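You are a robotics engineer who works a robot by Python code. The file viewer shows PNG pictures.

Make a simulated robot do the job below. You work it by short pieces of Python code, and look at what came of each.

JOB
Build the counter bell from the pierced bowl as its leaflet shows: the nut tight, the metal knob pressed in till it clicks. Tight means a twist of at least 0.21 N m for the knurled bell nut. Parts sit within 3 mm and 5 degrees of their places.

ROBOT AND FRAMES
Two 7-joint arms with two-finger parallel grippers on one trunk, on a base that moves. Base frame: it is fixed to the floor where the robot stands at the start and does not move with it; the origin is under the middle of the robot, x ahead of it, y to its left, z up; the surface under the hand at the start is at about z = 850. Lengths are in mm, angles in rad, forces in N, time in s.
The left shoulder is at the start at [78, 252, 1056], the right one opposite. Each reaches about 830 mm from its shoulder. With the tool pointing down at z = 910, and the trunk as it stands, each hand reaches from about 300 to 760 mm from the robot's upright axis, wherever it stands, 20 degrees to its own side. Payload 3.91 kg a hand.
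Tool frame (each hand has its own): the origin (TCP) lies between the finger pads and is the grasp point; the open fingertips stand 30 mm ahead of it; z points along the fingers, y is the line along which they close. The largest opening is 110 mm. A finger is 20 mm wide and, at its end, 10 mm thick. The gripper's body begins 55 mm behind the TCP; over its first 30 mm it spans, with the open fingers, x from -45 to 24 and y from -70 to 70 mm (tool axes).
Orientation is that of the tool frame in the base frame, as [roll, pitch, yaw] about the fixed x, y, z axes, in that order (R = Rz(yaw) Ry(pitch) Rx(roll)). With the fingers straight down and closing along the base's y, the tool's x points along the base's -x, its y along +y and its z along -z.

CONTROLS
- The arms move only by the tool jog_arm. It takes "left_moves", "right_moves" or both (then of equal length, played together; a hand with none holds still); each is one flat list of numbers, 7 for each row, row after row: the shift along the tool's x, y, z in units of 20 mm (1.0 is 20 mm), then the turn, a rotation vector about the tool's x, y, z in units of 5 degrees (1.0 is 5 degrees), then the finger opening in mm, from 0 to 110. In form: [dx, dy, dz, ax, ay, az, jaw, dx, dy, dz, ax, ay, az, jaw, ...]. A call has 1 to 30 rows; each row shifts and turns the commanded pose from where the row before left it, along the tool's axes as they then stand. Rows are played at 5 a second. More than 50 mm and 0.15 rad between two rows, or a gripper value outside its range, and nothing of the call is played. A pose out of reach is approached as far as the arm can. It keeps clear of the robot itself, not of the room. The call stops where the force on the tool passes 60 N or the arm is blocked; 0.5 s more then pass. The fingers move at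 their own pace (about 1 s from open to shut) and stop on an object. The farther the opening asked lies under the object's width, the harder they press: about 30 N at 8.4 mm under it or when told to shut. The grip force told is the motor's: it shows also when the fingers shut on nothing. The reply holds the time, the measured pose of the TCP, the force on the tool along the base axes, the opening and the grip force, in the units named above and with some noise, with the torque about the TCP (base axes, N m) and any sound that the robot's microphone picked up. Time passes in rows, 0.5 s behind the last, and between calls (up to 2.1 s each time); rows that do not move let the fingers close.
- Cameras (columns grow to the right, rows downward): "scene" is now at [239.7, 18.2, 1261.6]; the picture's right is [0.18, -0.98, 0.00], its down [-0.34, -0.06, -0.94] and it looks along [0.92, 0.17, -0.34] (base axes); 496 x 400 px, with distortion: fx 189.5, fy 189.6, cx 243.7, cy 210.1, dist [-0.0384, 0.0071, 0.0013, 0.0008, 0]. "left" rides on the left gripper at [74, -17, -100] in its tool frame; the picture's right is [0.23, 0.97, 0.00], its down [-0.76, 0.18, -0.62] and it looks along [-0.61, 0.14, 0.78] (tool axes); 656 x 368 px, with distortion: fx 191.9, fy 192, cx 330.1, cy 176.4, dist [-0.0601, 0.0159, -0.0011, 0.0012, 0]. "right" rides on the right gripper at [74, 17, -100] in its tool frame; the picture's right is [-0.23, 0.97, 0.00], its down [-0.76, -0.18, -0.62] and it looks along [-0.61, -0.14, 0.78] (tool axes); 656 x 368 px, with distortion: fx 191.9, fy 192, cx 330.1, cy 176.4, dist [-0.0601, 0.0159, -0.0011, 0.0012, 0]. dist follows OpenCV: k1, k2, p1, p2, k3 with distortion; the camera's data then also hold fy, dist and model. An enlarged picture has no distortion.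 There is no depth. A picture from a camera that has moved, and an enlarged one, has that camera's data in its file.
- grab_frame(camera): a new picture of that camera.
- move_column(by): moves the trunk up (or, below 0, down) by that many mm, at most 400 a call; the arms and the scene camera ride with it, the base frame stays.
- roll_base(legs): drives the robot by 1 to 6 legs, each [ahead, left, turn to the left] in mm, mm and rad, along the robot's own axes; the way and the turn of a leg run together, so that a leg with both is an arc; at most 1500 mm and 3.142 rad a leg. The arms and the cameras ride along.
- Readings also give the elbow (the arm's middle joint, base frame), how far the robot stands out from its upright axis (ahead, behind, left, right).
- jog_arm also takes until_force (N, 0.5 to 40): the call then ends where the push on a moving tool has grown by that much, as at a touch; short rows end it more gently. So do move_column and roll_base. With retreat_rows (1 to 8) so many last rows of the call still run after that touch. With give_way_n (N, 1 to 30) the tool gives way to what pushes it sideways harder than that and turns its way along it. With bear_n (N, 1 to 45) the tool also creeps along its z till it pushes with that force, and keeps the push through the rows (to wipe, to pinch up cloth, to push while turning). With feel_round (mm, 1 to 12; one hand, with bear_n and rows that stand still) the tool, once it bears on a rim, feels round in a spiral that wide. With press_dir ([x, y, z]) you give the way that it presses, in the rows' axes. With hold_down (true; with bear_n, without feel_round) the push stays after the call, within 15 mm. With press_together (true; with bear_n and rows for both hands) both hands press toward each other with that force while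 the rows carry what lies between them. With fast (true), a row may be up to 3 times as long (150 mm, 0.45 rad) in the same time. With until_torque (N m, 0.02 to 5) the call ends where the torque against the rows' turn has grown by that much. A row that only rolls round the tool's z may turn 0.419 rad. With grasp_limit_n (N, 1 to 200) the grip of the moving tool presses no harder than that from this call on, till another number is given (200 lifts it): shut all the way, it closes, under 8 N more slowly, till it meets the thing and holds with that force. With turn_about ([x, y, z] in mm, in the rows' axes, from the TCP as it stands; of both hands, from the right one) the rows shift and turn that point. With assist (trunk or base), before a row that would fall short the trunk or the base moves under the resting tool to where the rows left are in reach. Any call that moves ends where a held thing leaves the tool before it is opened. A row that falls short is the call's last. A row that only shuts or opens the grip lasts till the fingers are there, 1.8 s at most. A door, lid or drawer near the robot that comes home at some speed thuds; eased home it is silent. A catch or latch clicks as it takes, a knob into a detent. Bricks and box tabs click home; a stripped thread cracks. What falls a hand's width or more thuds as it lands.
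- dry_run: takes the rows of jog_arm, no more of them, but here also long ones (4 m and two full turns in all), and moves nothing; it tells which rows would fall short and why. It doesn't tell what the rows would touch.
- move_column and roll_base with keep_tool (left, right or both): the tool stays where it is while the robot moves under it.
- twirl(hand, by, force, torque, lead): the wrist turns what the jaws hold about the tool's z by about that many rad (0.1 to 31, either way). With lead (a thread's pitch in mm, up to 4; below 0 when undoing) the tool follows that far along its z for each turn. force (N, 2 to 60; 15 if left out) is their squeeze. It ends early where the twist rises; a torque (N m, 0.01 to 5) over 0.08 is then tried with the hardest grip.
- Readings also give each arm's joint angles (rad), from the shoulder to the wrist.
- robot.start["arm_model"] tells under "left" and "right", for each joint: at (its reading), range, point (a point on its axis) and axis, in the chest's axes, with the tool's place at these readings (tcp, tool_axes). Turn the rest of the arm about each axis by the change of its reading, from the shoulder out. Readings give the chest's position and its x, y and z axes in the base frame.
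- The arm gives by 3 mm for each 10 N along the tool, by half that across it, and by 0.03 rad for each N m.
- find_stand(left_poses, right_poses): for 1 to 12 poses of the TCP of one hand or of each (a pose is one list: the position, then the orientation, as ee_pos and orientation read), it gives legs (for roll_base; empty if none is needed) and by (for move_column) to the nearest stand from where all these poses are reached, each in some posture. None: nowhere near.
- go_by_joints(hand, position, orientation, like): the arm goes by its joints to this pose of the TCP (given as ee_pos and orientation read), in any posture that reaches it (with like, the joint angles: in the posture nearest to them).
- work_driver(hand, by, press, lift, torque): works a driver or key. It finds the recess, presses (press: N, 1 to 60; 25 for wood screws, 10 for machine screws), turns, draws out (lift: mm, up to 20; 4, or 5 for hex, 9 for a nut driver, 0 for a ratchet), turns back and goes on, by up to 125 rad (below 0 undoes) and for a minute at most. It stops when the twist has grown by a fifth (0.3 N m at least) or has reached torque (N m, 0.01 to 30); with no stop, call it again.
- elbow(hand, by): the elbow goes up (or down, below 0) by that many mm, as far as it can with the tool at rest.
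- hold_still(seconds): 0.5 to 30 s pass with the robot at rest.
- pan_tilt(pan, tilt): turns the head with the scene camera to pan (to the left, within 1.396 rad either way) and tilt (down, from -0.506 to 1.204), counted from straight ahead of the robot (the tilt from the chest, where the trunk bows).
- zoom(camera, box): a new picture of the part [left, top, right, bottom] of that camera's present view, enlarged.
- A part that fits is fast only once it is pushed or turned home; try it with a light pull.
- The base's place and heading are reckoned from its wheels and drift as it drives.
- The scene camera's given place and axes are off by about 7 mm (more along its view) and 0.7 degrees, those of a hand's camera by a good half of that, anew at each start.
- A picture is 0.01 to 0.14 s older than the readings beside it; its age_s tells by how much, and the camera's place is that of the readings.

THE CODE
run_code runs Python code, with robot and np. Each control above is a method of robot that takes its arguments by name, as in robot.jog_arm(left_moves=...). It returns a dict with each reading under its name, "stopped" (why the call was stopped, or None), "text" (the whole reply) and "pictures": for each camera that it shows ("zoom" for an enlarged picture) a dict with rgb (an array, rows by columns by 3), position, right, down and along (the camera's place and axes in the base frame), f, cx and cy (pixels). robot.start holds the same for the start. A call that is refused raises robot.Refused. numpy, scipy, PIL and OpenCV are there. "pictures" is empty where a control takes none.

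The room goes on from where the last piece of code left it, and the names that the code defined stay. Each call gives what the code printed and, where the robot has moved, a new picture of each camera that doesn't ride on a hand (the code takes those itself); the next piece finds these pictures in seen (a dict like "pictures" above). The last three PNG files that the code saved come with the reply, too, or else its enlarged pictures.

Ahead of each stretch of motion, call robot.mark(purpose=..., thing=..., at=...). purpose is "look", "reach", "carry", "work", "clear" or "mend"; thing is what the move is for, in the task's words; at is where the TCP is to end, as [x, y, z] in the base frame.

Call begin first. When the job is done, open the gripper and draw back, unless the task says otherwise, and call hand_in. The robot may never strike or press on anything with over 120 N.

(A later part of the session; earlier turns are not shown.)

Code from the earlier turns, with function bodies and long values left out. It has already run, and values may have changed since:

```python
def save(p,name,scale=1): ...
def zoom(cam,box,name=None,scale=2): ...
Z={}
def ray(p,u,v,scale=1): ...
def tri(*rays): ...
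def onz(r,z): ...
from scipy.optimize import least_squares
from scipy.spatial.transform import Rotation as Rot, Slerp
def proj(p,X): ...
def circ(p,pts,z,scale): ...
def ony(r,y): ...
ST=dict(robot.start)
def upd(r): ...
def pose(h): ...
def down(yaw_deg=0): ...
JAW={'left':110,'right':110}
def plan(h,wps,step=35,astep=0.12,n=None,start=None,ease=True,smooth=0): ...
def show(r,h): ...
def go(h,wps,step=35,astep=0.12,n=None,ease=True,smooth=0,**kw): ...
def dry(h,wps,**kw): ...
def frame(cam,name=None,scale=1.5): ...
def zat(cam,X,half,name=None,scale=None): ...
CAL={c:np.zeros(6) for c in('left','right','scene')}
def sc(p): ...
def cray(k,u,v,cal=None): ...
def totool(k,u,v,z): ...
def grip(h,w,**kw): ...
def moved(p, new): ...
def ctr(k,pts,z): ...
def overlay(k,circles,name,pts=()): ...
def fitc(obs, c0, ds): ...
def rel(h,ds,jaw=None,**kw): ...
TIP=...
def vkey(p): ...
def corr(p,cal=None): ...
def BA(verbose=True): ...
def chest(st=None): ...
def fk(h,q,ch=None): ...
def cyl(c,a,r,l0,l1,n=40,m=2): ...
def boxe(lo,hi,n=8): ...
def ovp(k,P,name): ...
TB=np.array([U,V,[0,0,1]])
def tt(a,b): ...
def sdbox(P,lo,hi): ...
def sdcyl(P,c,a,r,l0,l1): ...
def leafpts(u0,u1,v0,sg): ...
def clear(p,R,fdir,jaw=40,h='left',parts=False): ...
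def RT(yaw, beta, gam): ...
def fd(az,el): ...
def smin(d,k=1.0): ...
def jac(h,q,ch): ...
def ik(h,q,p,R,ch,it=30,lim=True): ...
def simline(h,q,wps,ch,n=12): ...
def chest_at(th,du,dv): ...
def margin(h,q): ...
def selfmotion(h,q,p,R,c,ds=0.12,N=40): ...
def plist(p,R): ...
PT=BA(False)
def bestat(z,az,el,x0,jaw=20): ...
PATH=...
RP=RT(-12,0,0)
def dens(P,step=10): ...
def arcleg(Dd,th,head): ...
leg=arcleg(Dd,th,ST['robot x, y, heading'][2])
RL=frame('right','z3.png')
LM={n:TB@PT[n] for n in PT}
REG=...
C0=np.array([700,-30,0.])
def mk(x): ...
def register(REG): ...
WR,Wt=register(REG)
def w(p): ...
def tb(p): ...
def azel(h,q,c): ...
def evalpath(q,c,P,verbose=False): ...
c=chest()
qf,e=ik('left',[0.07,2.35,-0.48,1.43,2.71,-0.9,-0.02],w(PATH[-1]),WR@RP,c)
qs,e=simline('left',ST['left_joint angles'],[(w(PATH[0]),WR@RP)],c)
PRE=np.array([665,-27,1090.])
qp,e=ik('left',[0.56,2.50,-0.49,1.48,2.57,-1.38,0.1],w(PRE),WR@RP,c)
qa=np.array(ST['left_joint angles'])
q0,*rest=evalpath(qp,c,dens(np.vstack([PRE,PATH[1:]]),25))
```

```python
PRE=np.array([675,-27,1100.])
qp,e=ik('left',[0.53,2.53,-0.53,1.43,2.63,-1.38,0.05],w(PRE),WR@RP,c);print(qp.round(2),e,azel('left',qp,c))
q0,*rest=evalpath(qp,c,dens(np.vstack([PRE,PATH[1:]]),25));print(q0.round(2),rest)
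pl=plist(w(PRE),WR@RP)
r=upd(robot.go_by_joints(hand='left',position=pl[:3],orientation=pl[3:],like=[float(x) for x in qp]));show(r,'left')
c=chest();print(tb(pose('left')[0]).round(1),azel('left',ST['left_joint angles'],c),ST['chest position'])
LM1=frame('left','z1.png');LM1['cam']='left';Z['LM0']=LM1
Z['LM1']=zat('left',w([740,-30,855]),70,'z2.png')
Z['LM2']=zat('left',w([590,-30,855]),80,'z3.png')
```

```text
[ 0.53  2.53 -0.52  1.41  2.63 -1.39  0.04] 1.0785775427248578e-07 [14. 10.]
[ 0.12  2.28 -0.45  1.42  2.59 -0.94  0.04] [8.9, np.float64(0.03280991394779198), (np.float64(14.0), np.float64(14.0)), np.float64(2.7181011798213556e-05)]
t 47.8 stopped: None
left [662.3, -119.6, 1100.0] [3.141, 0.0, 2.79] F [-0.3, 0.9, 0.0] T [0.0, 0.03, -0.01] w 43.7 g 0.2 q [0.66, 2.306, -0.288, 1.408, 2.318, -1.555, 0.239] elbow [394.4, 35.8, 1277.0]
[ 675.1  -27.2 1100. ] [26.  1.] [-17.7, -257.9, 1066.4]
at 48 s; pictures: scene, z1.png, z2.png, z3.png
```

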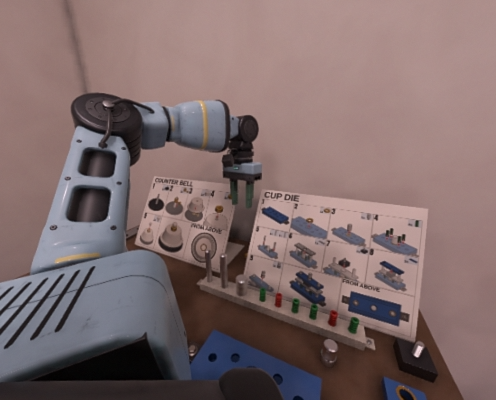

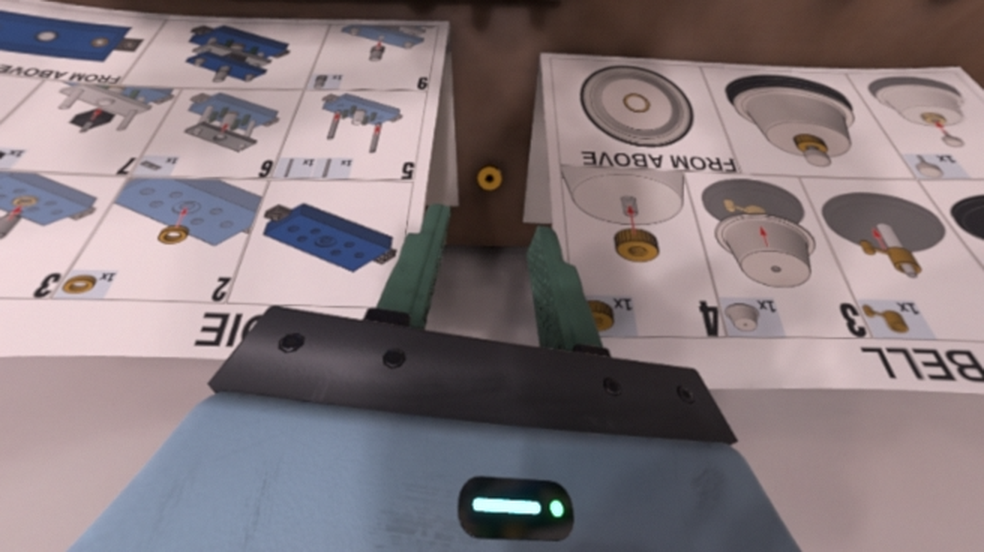

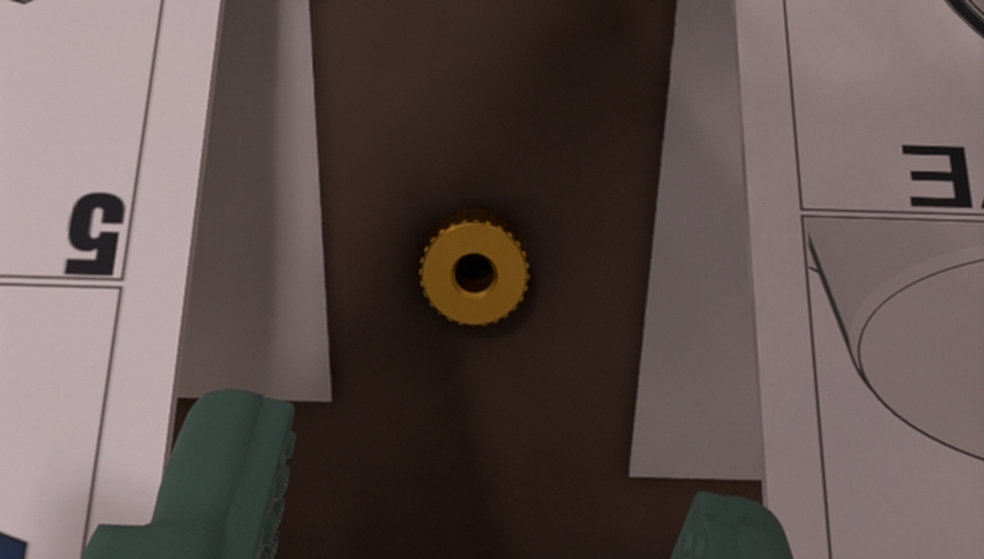

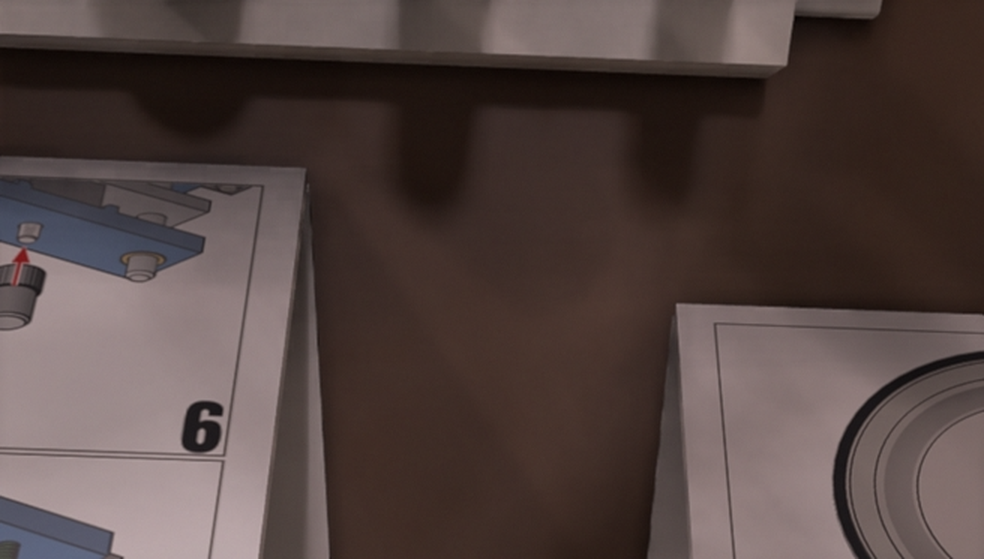

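```python
REG2=REG[:6]+[('LM1',474,273,'nut'),('LM1',331,401,'diefoot'),('LM1',629,476,'bellfoot'),('LM2',305,169,'dieBL'),('LM2',677,304,'bellBR'),
  ('LM1',219,5,('dieBL','dieTL')),('LM1',168,440,('dieBL','dieTL')),('LM1',736,5,('bellBR','bellTR')),('LM1',764,495,('bellBR','bellTR'))]
WR,Wt=register(REG2)
print('nut',tb(onz(cray('LM1',474,273),861)).round(1),circ(corr(Z['LM1']),[(419,273),(474,219),(530,273),(474,326)],861,1.5))
r=upd(robot.elbow(hand='left',by=45));show(r,'left')
c=chest();print(tb(pose('left')[0]).round(1),azel('left',ST['left_joint angles'],c))
q0,*rest=evalpath(np.array(ST['left_joint angles']),c,dens(np.vstack([PRE,PATH[1:]]),25));print(q0.round(2),rest)
```

```text
[-2.99  9.02  0.05  0.92] [0.6 0.3 1.5 0.8 1.  1.4 0.6 0.7 2.2 1.5 0.3 0.3 0.3 0.2 1.2]
nut [730.  -30.9 861. ] (array([ 715.6, -131.6,   29.2]), 0.04)
t 48.8 stopped: None
left [662.5, -119.6, 1099.0] [3.14, -0.002, 2.79] F [0.2, -0.3, 1.0] T [-0.03, 0.01, -0.02] w 43.7 g 0.0 q [0.531, 2.531, -0.511, 1.41, 2.628, -1.391, 0.035] elbow [371.9, -15.2, 1320.0]
[ 676.   -26.1 1099. ] [14. 10.]
[ 0.12  2.28 -0.45  1.42  2.58 -0.94  0.05] [8.8, np.float64(0.03371380811278302), (np.float64(14.0), np.float64(15.0)), np.float64(2.6391002874805508e-05)]
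at 49 s; pictures: scene
```

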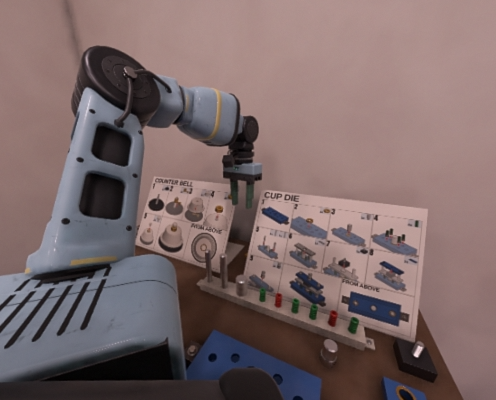

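```python
RPw=Rot.from_matrix(WR@RP)
wps=[(w([688,-27,1098]),RPw,24),(w([740,-28.5,1090]),RPw,24),(w([772,-35,1082]),RPw,24),(w([781,-39,1070]),RPw,24)]
dry('left',wps+[(w(p),RPw,48) for p in PATH[3:]],step=15,ease=False)
r=go('left',wps,step=7,ease=False,smooth=1,until_force=4)
def stat():
    c=chest();p,R=pose('left');a=azel('left',ST['left_joint angles'],c)
    print('at',tb(p).round(1),a,clear(tb(p),WR.T@R.as_matrix(),fd(*a),ST['left_grip_width'],parts=True),ST['chest position'])
stat()
Z['SN1']=zat('scene',w([760,-30,1130]),50,'z1.png')
LN=frame('left','z2.png');LN['cam']='left';Z['LN']=LN
```

```text
21 rows: every row is in reach
t 53.7 stopped: None
left [766.1, -147.1, 1071.8] [3.14, -0.001, 2.798] F [-0.6, -0.4, 0.3] T [0.05, -0.01, -0.02] w 23.8 g 0.1 q [0.066, 2.264, 0.017, 0.82, 2.388, -1.609, 0.017] elbow [469.1, -58.2, 1224.8]
  > left joints allow a turn about the tool's z of: [3.142, -3.142]
at [ 782.4  -39.2 1071.8] [13. -2.] {'fingers': 29.4, 'body': 19.6, 'bulge': 68.7, 'flange': 67.9, 'cam': 62.7, 'bracket': 75.3, 'disc': 119.3, 'fork': 119.3, 'forearm': 91.3, 'wall': 14.4} [-17.6, -258.0, 1066.8]
at 54 s; pictures: scene, z1.png, z2.png
```

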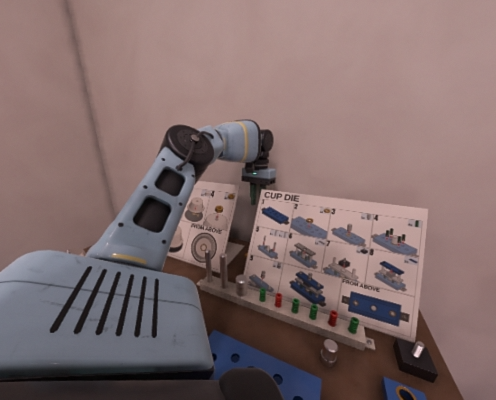

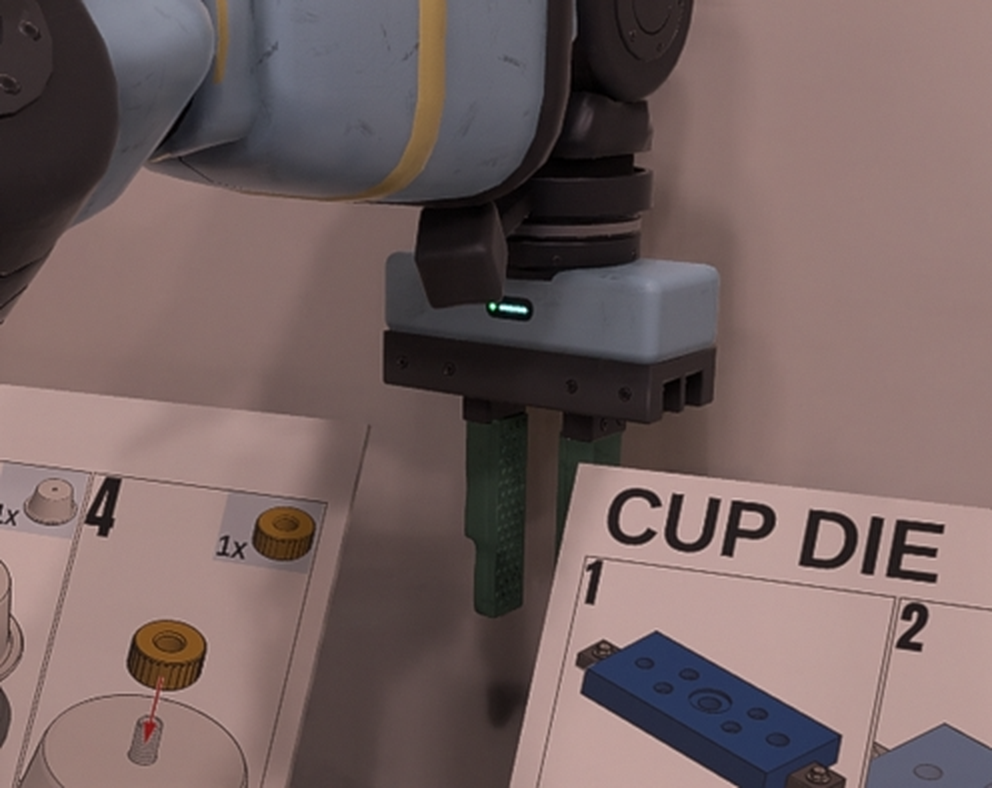

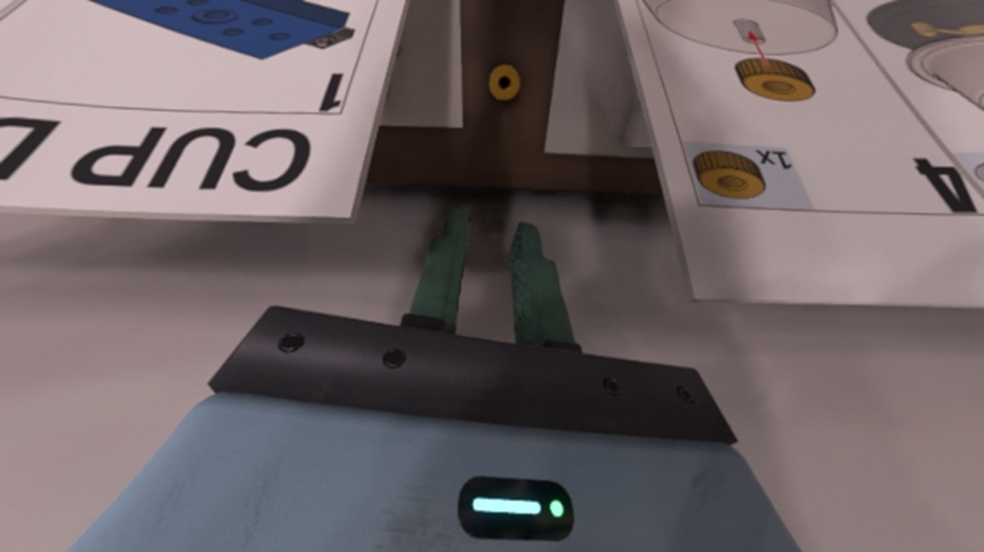

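```python
a=tri(cray('LN',351,216),cray('SN1',580,463));b=tri(cray('LN',695,297),cray('SN1',367,424));print(tb(a[0]).round(1),a[1],tb(b[0]).round(1),b[1])
assert np.linalg.norm(tb(a[0])-LM['dieTL'])<5 and np.linalg.norm(tb(b[0])-LM['bellTR'])<5
r=go('left',[(w([782,-39.5,1060]),RPw,24),(w([781,-39,1003]),RPw,24),(w([772,-34,975]),RPw,44)],step=6,ease=False,smooth=1,until_force=4)
stat()
Z['SN2']=zat('scene',w([760,-30,1100]),50,'z1.png')
LN=frame('left','z2.png');LN['cam']='left';Z['LN2']=LN
q0,*rest=evalpath(np.array(ST['left_joint angles']),chest(),dens(np.vstack([[772,-34,975],PATH[6:]]),25),True)
```

```text
[ 733.2  -70.9 1113.8] [0.2, 0.2] [ 756.8   19.1 1113.4] [0.4, 0.4]
t 58.1 stopped: None
left [754.0, -139.9, 975.3] [-3.137, 0.002, 2.799] F [0.1, -0.4, -0.4] T [-0.01, -0.01, 0.02] w 43.9 g 0.1 q [0.152, 2.143, -0.082, 1.115, 2.302, -1.365, 0.129] elbow [473.2, -22.5, 1206.6]
  > left joints allow a turn about the tool's z of: [3.142, -3.142]
at [769.4 -33.7 975.3] [19. 12.] {'fingers': 46.3, 'body': 14.1, 'bulge': 65.0, 'flange': 14.2, 'cam': 24.5, 'bracket': 27.8, 'disc': 27.2, 'fork': 38.3, 'forearm': 57.4, 'wall': 27.5} [-17.7, -257.9, 1067.0]
[772. -34. 975.] [19. 12.] flange 15.5 [ 0.14  2.15 -0.07  1.1   2.3  -1.37  0.12] [ 476.   44. 1207.] 0.0001
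[764. -32. 955.] [21. 14.] disc 12.2 [ 0.18  2.12 -0.11  1.18  2.28 -1.32  0.15] [ 473.   54. 1203.] 0.0
[756. -30. 940.] [22. 17.] disc 9.3 [ 0.21  2.1  -0.15  1.24  2.25 -1.28  0.18] [ 471.   62. 1201.] 0.0
[749. -29. 925.] [24. 19.] disc 7.0 [ 0.24  2.09 -0.19  1.29  2.23 -1.24  0.21] [ 468.   69. 1198.] 0.0
[743. -29. 914.] [25. 21.] disc 6.4 [ 0.26  2.08 -0.22  1.34  2.21 -1.21  0.23] [ 467.   73. 1196.] 0.0
[737. -29. 902.] [26. 23.] disc 5.9 [ 0.28  2.07 -0.24  1.37  2.2  -1.18  0.25] [ 465.   77. 1194.] 0.0
[730. -30. 882.] [28. 26.] disc 5.1 [ 0.28  2.05 -0.27  1.42  2.18 -1.13  0.27] [ 466.   80. 1189.] 0.0
at 58 s; pictures: scene, z1.png, z2.png
```

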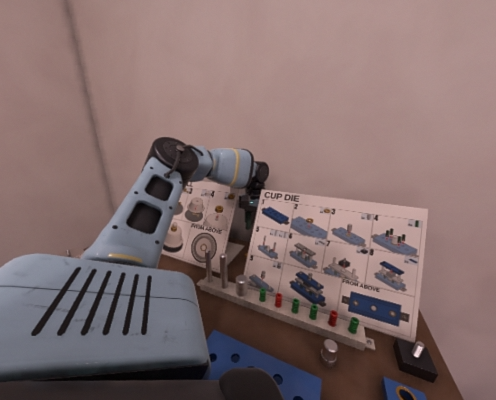

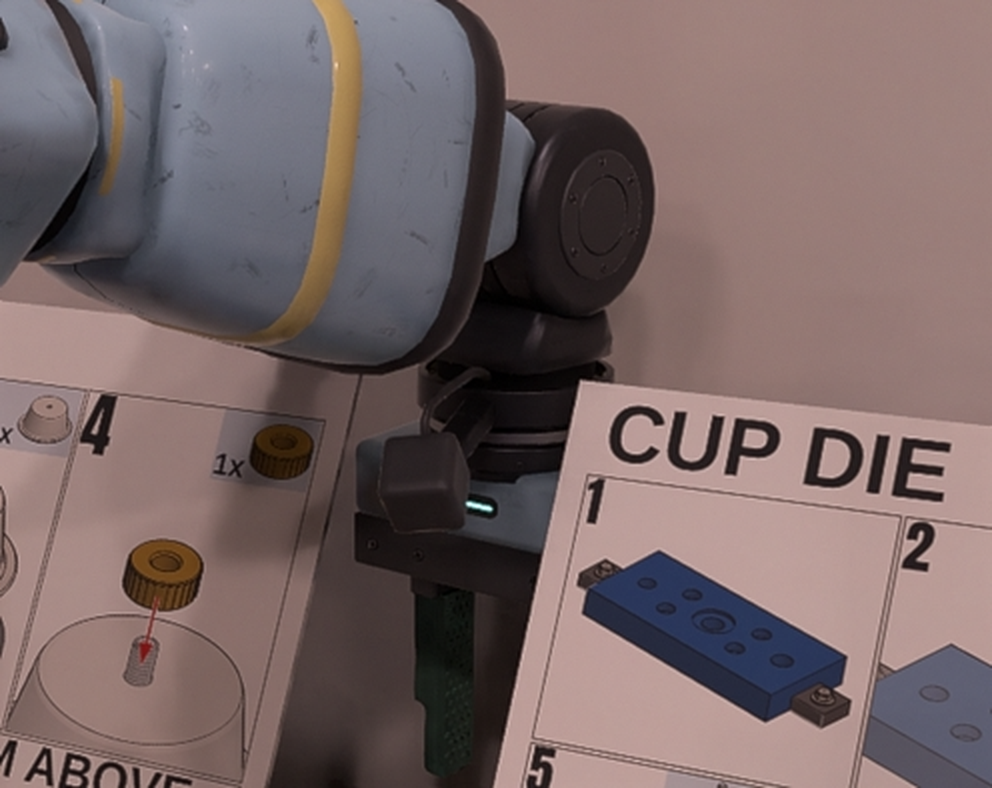

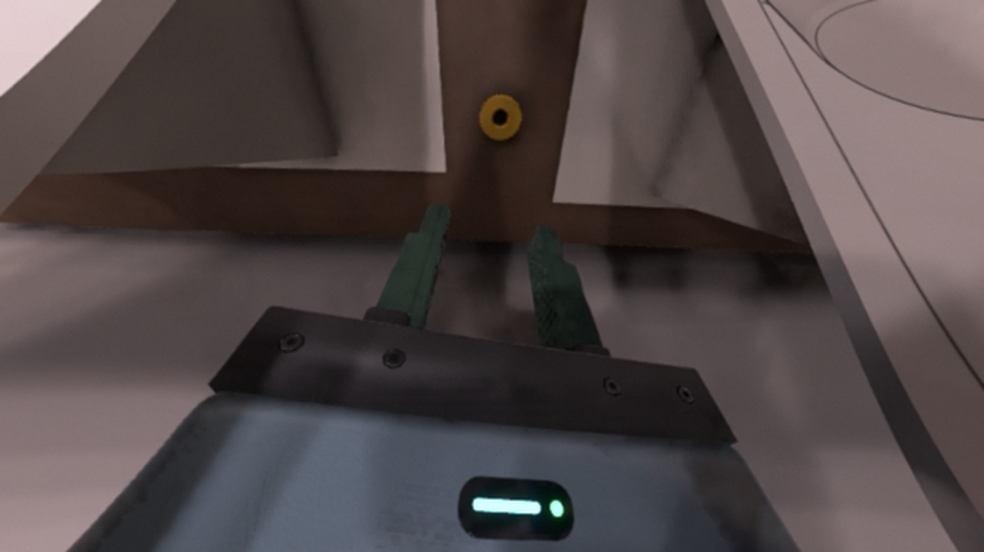

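```python
r=upd(robot.elbow(hand='left',by=33));show(r,'left');stat()
r=go('left',[(w([765,-31.5,955]),RPw,46),(w([751,-28.5,925]),RPw,46)],step=6,ease=False,smooth=1,until_force=4)
stat()
Z['SN3']=zat('scene',w([760,-30,1100]),50,'z1.png')
Z['LN3']=zat('left',w([730,-30,861]),90,'z2.png')
```

```text
t 59.1 stopped: None
left [755.0, -140.9, 974.2] [-3.137, 0.003, 2.797] F [-0.8, 0.9, 0.1] T [0.02, 0.03, 0.02] w 43.9 g 0.1 q [0.086, 2.33, -0.353, 1.114, 2.663, -1.241, -0.04] elbow [467.4, -59.2, 1236.1]
at [770.6 -34.6 974.2] [10. 19.] {'fingers': 48.0, 'body': 15.7, 'bulge': 66.7, 'flange': 14.5, 'cam': 23.4, 'bracket': 27.0, 'disc': 26.4, 'fork': 42.9, 'forearm': 68.8, 'wall': 26.4} [-18.7, -257.7, 1066.5]
t 61.7 stopped: None
left [736.9, -131.6, 924.9] [3.139, -0.004, 2.8] F [-0.3, 0.1, 0.5] T [0.0, -0.03, 0.03] w 46.9 g 0.1 q [0.178, 2.192, -0.291, 1.276, 2.412, -1.164, 0.115] elbow [469.1, -21.7, 1217.4]
  > left joints allow a turn about the tool's z of: [3.316, -3.142]
at [751.4 -27.8 924.9] [18. 24.] {'fingers': 54.6, 'body': 22.4, 'bulge': 71.1, 'flange': 11.5, 'cam': 27.8, 'bracket': 32.3, 'disc': 8.0, 'fork': 20.7, 'forearm': 60.5, 'wall': 45.2} [-18.6, -257.3, 1066.7]
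at 62 s; pictures: scene, z1.png, z2.png
```

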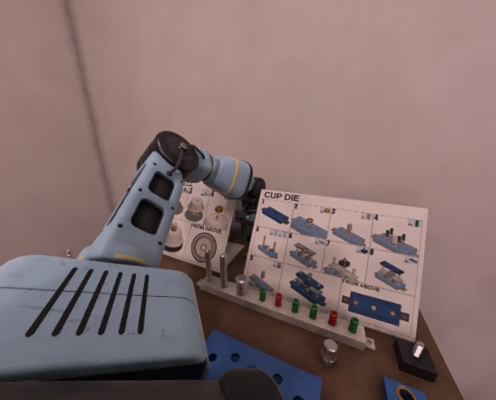

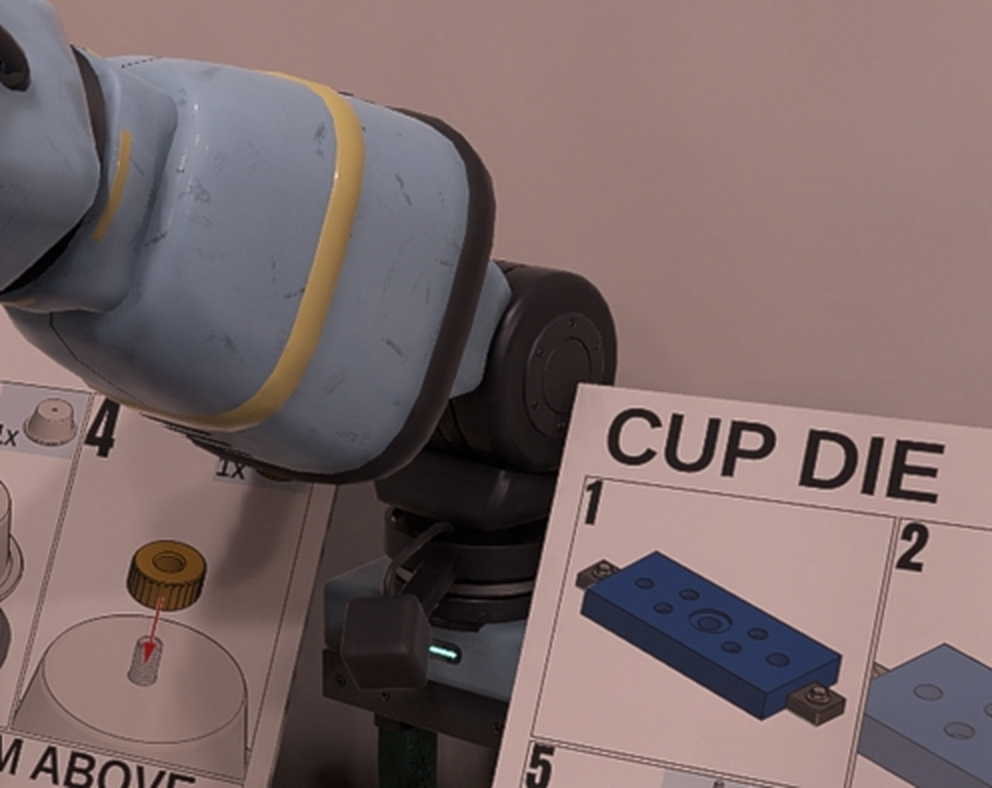

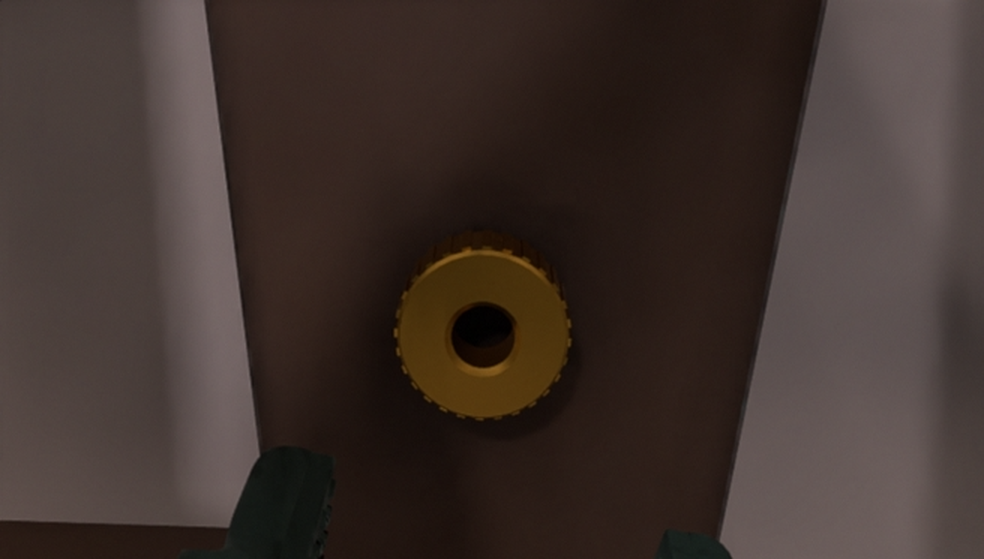

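```python
n,res=tri(cray('LN3',483,337),cray('LM1',474,273),cray('LN2',500.5,117.5),cray('LN',504,82));print(tb(n).round(1),res)
nn=onz(cray('LN3',483,337),861);print(tb(nn).round(1))
g=(tb(nn)+[730,-30.9,861])/2;g[2]=882;print(g)
r=go('left',[(w([738,-28.8,902]),RPw,46),(w(g+[1,0.5,6]),RPw,46),(w(g+[0,0.5,0]),RPw,46)],step=6,ease=False,smooth=1,until_force=4)
stat()
Z['SN4']=zat('scene',w([740,-30,1060]),50,'z1.png')
Z['LN4']=zat('left',w([730,-30,858]),70,'z2.png')
```

```text
[732.1 -30.1 858.2] [1.1, 1.3, 0.3, 0.2]
[732.  -29.4 861. ]
[730.98514083 -30.13697624 882.        ]
t 64.1 stopped: None
left [716.7, -129.7, 882.4] [-3.137, 0.002, 2.79] F [1.0, 0.0, 0.1] T [0.0, 0.0, 0.02] w 46.9 g 0.0 q [0.218, 2.155, -0.351, 1.415, 2.351, -1.038, 0.176] elbow [467.5, -10.2, 1211.7]
  > left joints allow a turn about the tool's z of: [3.316, -3.142]
at [731.1 -28.7 882.4] [22. 30.] {'fingers': 58.3, 'body': 26.1, 'bulge': 74.3, 'flange': 12.7, 'cam': 28.3, 'bracket': 33.0, 'disc': 5.3, 'fork': 16.1, 'forearm': 54.6, 'wall': 65.7} [-18.7, -257.3, 1066.7]
at 64 s; pictures: scene, z1.png, z2.png
```

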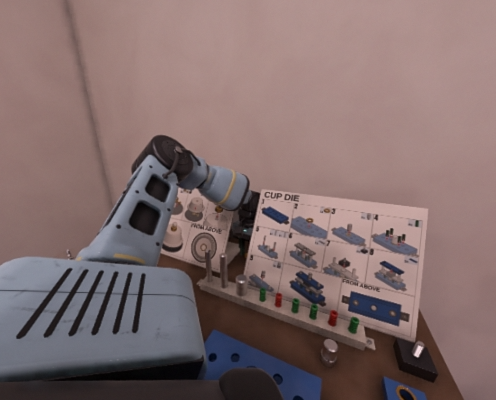

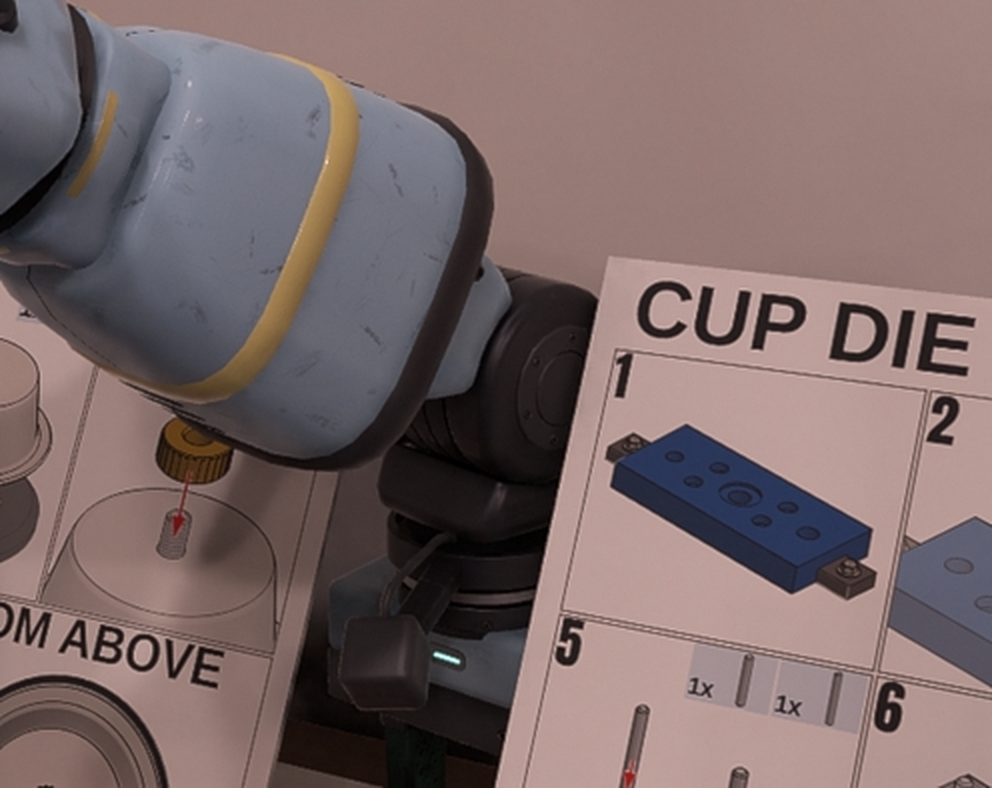

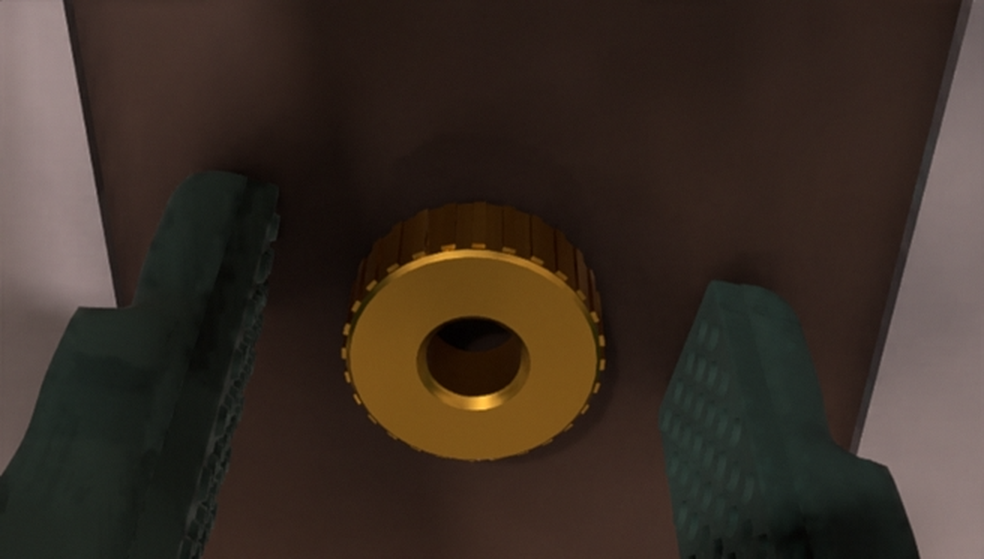

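```python
ks=[k for k in Z if Z[k]['cam']=='left' and 'tcp' in Z[k] and k!='LB1m']
CM=Rot.from_matrix([Z[k]['tcp'][1].inv().as_matrix()@np.stack([Z[k]['right'],Z[k]['down'],Z[k]['along']],1) for k in ks]).mean().as_matrix()
CP=np.mean([Z[k]['tcp'][1].inv().apply(Z[k]['position']-Z[k]['tcp'][0]) for k in ks],0);print(CP,CM)
CPt=CP+CM@CAL['left'][:3];CMt=CM@Rot.from_rotvec(CAL['left'][3:]).as_matrix()
def tp_(k):
    q=dict(Z[k]);q['position']=CPt;q['right'],q['down'],q['along']=CMt.T;return q
def intool(k,u,v,z): return onz(ray(tp_(k),u,v,1.5),z)
tips=[(t[0],t[1],t[2],t[4],t[5],t[6]) for t in TIP if t[0][0]=='L' and not(t[4]==-1 and t[5]==-1)]+[('LN4',711,281,1,1,46.9),('LN4',659,417,-1,1,46.9),('LN4',278,185,1,-1,46.9)]
E=np.array([intool(k,u,v,29.7)-[sx*9.67,sy*(ww/2+.88),29.7] for k,u,v,sx,sy,ww in tips]);print(E.round(1)[:,:2].T);CPt=CPt-E.mean(0)
for zz in(20,21.4,23): print(zz,circ(tp_('LN4'),[(416,361),(473,315),(531,361),(473,410)],zz,1.5),circ(tp_('LN4'),[(341,353),(478,243),(606,353),(473,461)],zz+.7,1.5))
print(circ(corr(Z['LN3']),[(394,333),(483,246),(572,333),(483,421)],860.3,1.5))
```

```text
[  73.16937345  -16.94389889 -100.38762932] [[ 0.2274972  -0.76108939 -0.60744379]
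 [ 0.97377789  0.17863     0.14088275]
 [ 0.00128332 -0.62356576  0.78176985]]
[[-0.4 -0.4 -1.  -0.1 -0.4 -0.1 -0.4 -0.6 -0.3 -0.3 -0.4 -0.6 -0.1]
 [-0.  -0.   0.2 -0.2 -0.1 -0.2 -0.   0.1  0.5 -0.1 -0.2  0.1 -0.1]]
20 (array([-1. , -0.5, 12.5]), 0.0) (array([-0.8, -0.5, 28.6]), 0.05)
21.4 (array([-1.9, -0.3, 12.6]), 0.0) (array([-1.7, -0.3, 29. ]), 0.05)
23 (array([-3. , -0. , 12.8]), 0.0) (array([-2.8, -0.1, 29.3]), 0.05)
(array([ 717.9, -130.6,   29. ]), 0.01)
at 64 s; pictures: none, as the robot has not moved
```

```python
r=upd(robot.jog_arm(left_moves=[-1.8/20,-0.3/20,0.3/20,0,0,0,38, 0,0,0,0,0,0,19]));JAW['left']=19;show(r,'left');stat()
tp,tR=pose('left');Z['LN5']=zat('left',tp+[0,0,-24],70,'z2.png')
```

```text
t 64.9 stopped: None
left [717.7, -130.2, 882.8] [-3.137, 0.003, 2.79] F [-0.1, 0.4, -0.9] T [-0.02, 0.02, 0.01] w 27.0 g 24.6 q [0.192, 2.168, -0.349, 1.403, 2.379, -1.026, 0.159] elbow [471.2, -15.6, 1211.1]
  > left joints allow a turn about the tool's z of: [3.316, -3.142]
at [732.2 -29.  882.8] [22. 31.] {'fingers': 59.1, 'body': 26.8, 'bulge': 75.0, 'flange': 13.3, 'cam': 28.0, 'bracket': 32.6, 'disc': 5.2, 'fork': 15.7, 'forearm': 54.1, 'wall': 64.7} [-18.2, -256.9, 1067.3]
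at 65 s; pictures: scene, z2.png
```

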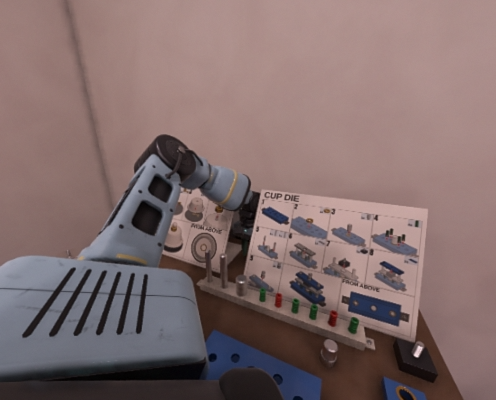

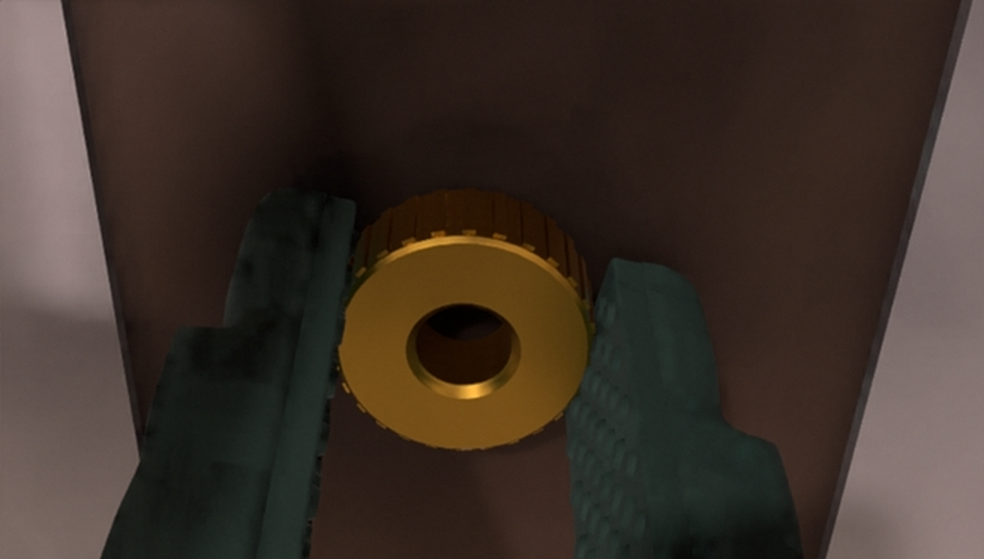

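```python
robot.mark(purpose='carry',thing='knurled bell nut',at=[468,407,960])
P=[(733,-30,890),(738,-30,903),(751,-29.5,925),(765,-32,955),(773,-34.5,975),(782,-39,1003),(783,-39.5,1060),(781,-39,1072),(772,-35,1083),(740,-28.5,1089),(670,-27,1089)]
r=go('left',[(w(p),RPw,18) for p in P],step=11.5,ease=False,until_force=4)
stat()
tp,tR=pose('left');Z['LO1']=zat('left',tp+[0,0,-24],70,'z2.png');LO=frame('left','z1.png');LO['cam']='left'
```

```text
t 78.0 stopped: None
left [655.3, -122.0, 1087.4] [3.139, -0.001, 2.799] F [0.0, -0.6, -1.0] T [-0.04, -0.03, -0.03] w 27.0 g 24.5 q [0.691, 2.279, -0.291, 1.468, 2.281, -1.539, 0.295] elbow [394.3, 42.8, 1269.8]
  > left joints allow a turn about the tool's z of: [3.491, -2.967]
at [ 669.2  -29.4 1087.4] [29.  2.] {'fingers': 21.9, 'body': 53.4, 'bulge': 38.2, 'flange': 87.8, 'cam': 153.9, 'bracket': 133.5, 'disc': 144.5, 'fork': 168.6, 'forearm': 177.3, 'wall': 127.6} [-18.3, -256.7, 1067.2]
at 78 s; pictures: scene, z2.png, z1.png
```

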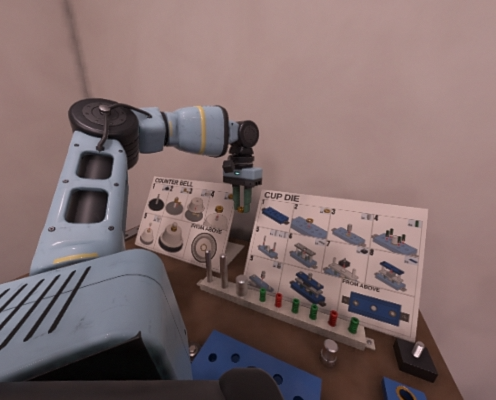

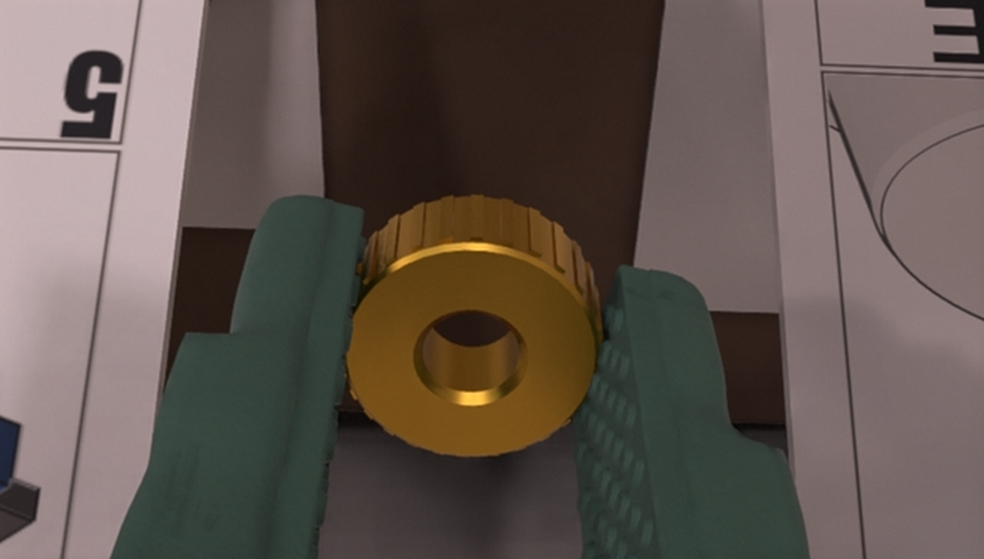

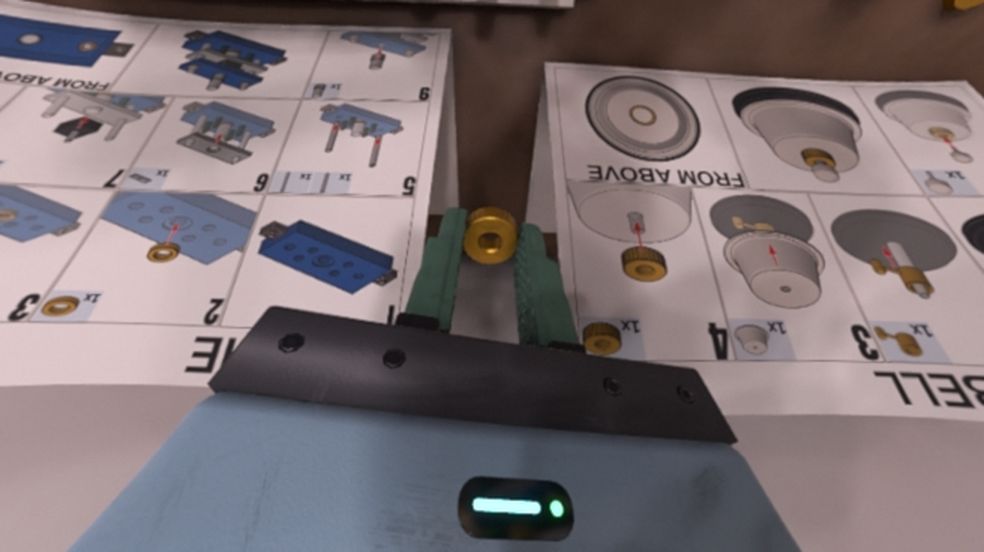

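```python
fr=0.73
r=upd(robot.roll_base(legs=[[-leg[0]*fr,-leg[1]*fr,-leg[2]*fr]]));show(r,['left','right']);print(ST['robot x, y, heading'],tb(pose('left')[0]).round())
r=upd(robot.pan_tilt(pan=1.05,tilt=0.5));print(r['head pan, tilt'])
SP=frame('scene');SP['cam']='scene'
LP=frame('left','z1.png');LP['cam']='left';RP_=frame('right','z2.png');RP_['cam']='right'
Z['SP1']=zat('scene',PT['post2'],42,'z3.png')
Z['LP1']=zat('left',PT['post2'],55)
```

```text
t 80.4 stopped: None
left [509.6, 444.0, 1086.9] [3.138, -0.001, -2.825] F [0.3, -0.8, 0.0] T [0.03, -0.01, 0.0] w 27.0 g 24.0 q [0.693, 2.279, -0.293, 1.468, 2.281, -1.541, 0.293] elbow [203.7, 414.6, 1266.1]
right [355.0, -304.4, 1098.2] [3.141, 0.004, -2.514] F [-0.7, -0.2, -0.6] T [0.03, 0.0, 0.02] w 110.2 g 0.0 q [2.525, 0.646, -1.274, 1.95, -1.061, 1.92, -2.571] elbow [229.2, -559.2, 1170.6]
[4.4, -60.3, -0.238] [ 448.  511. 1087.]
[1.051, 0.501]
at 81 s; pictures: scene, z1.png, z2.png, z3.png
```

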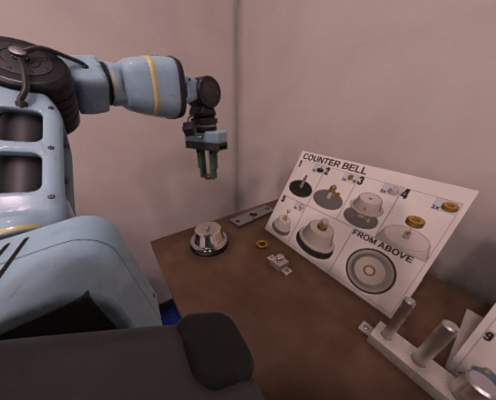

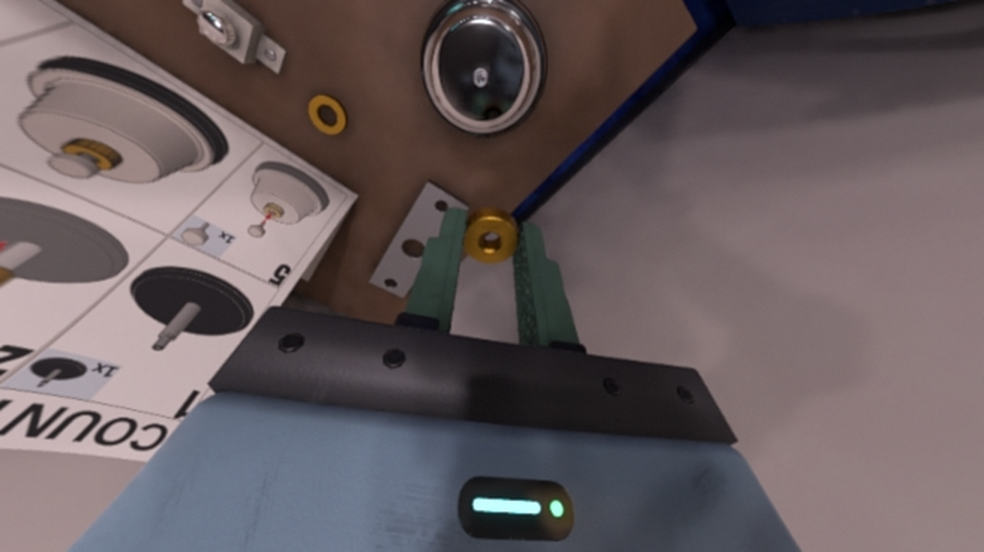

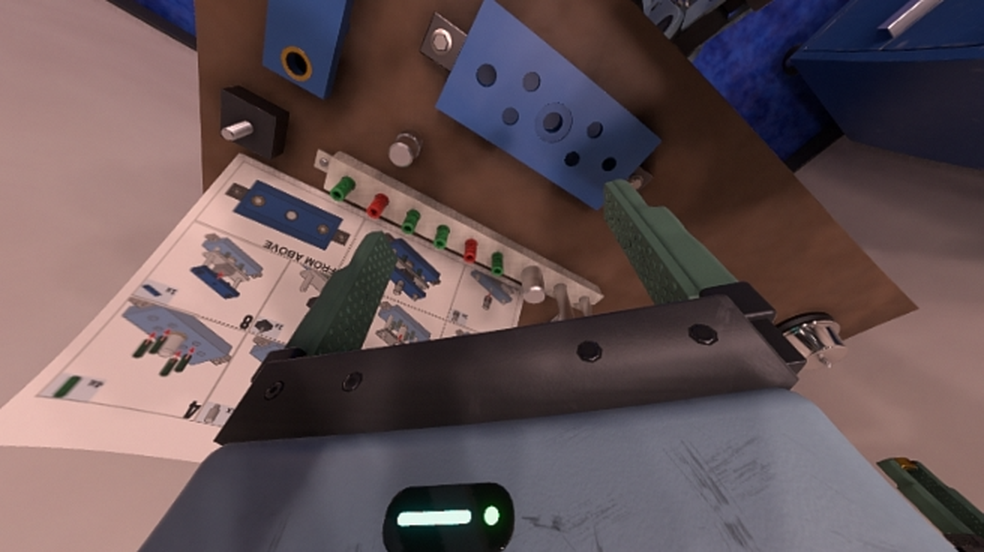

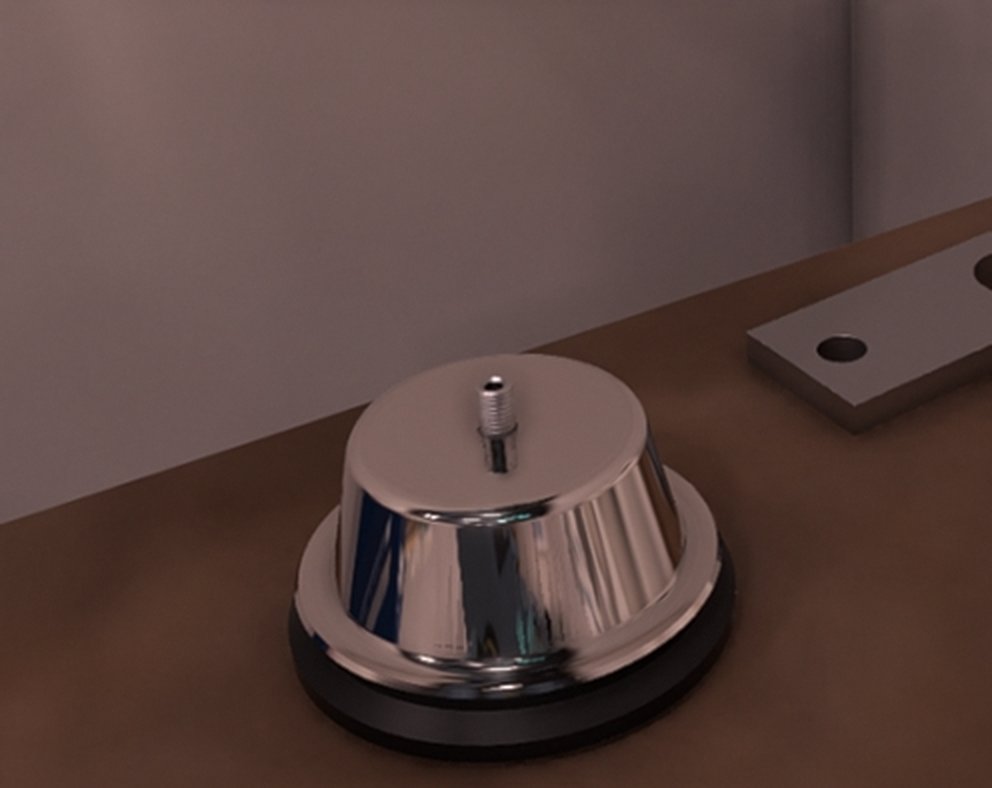

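```python
save(Z['LP1'],'z1.png',1.5)
Z['LP2']=zat('left',PT['knob']+[0,5,0],55,'z2.png')
Z['SP2']=zat('scene',PT['knob'],42,'z3.png')
print(onz(cray('SP1',494,385),926.5))
```

```text
[466.67586518 408.47370122 926.5       ]
at 81 s; pictures: z1.png, z2.png, z3.png
```

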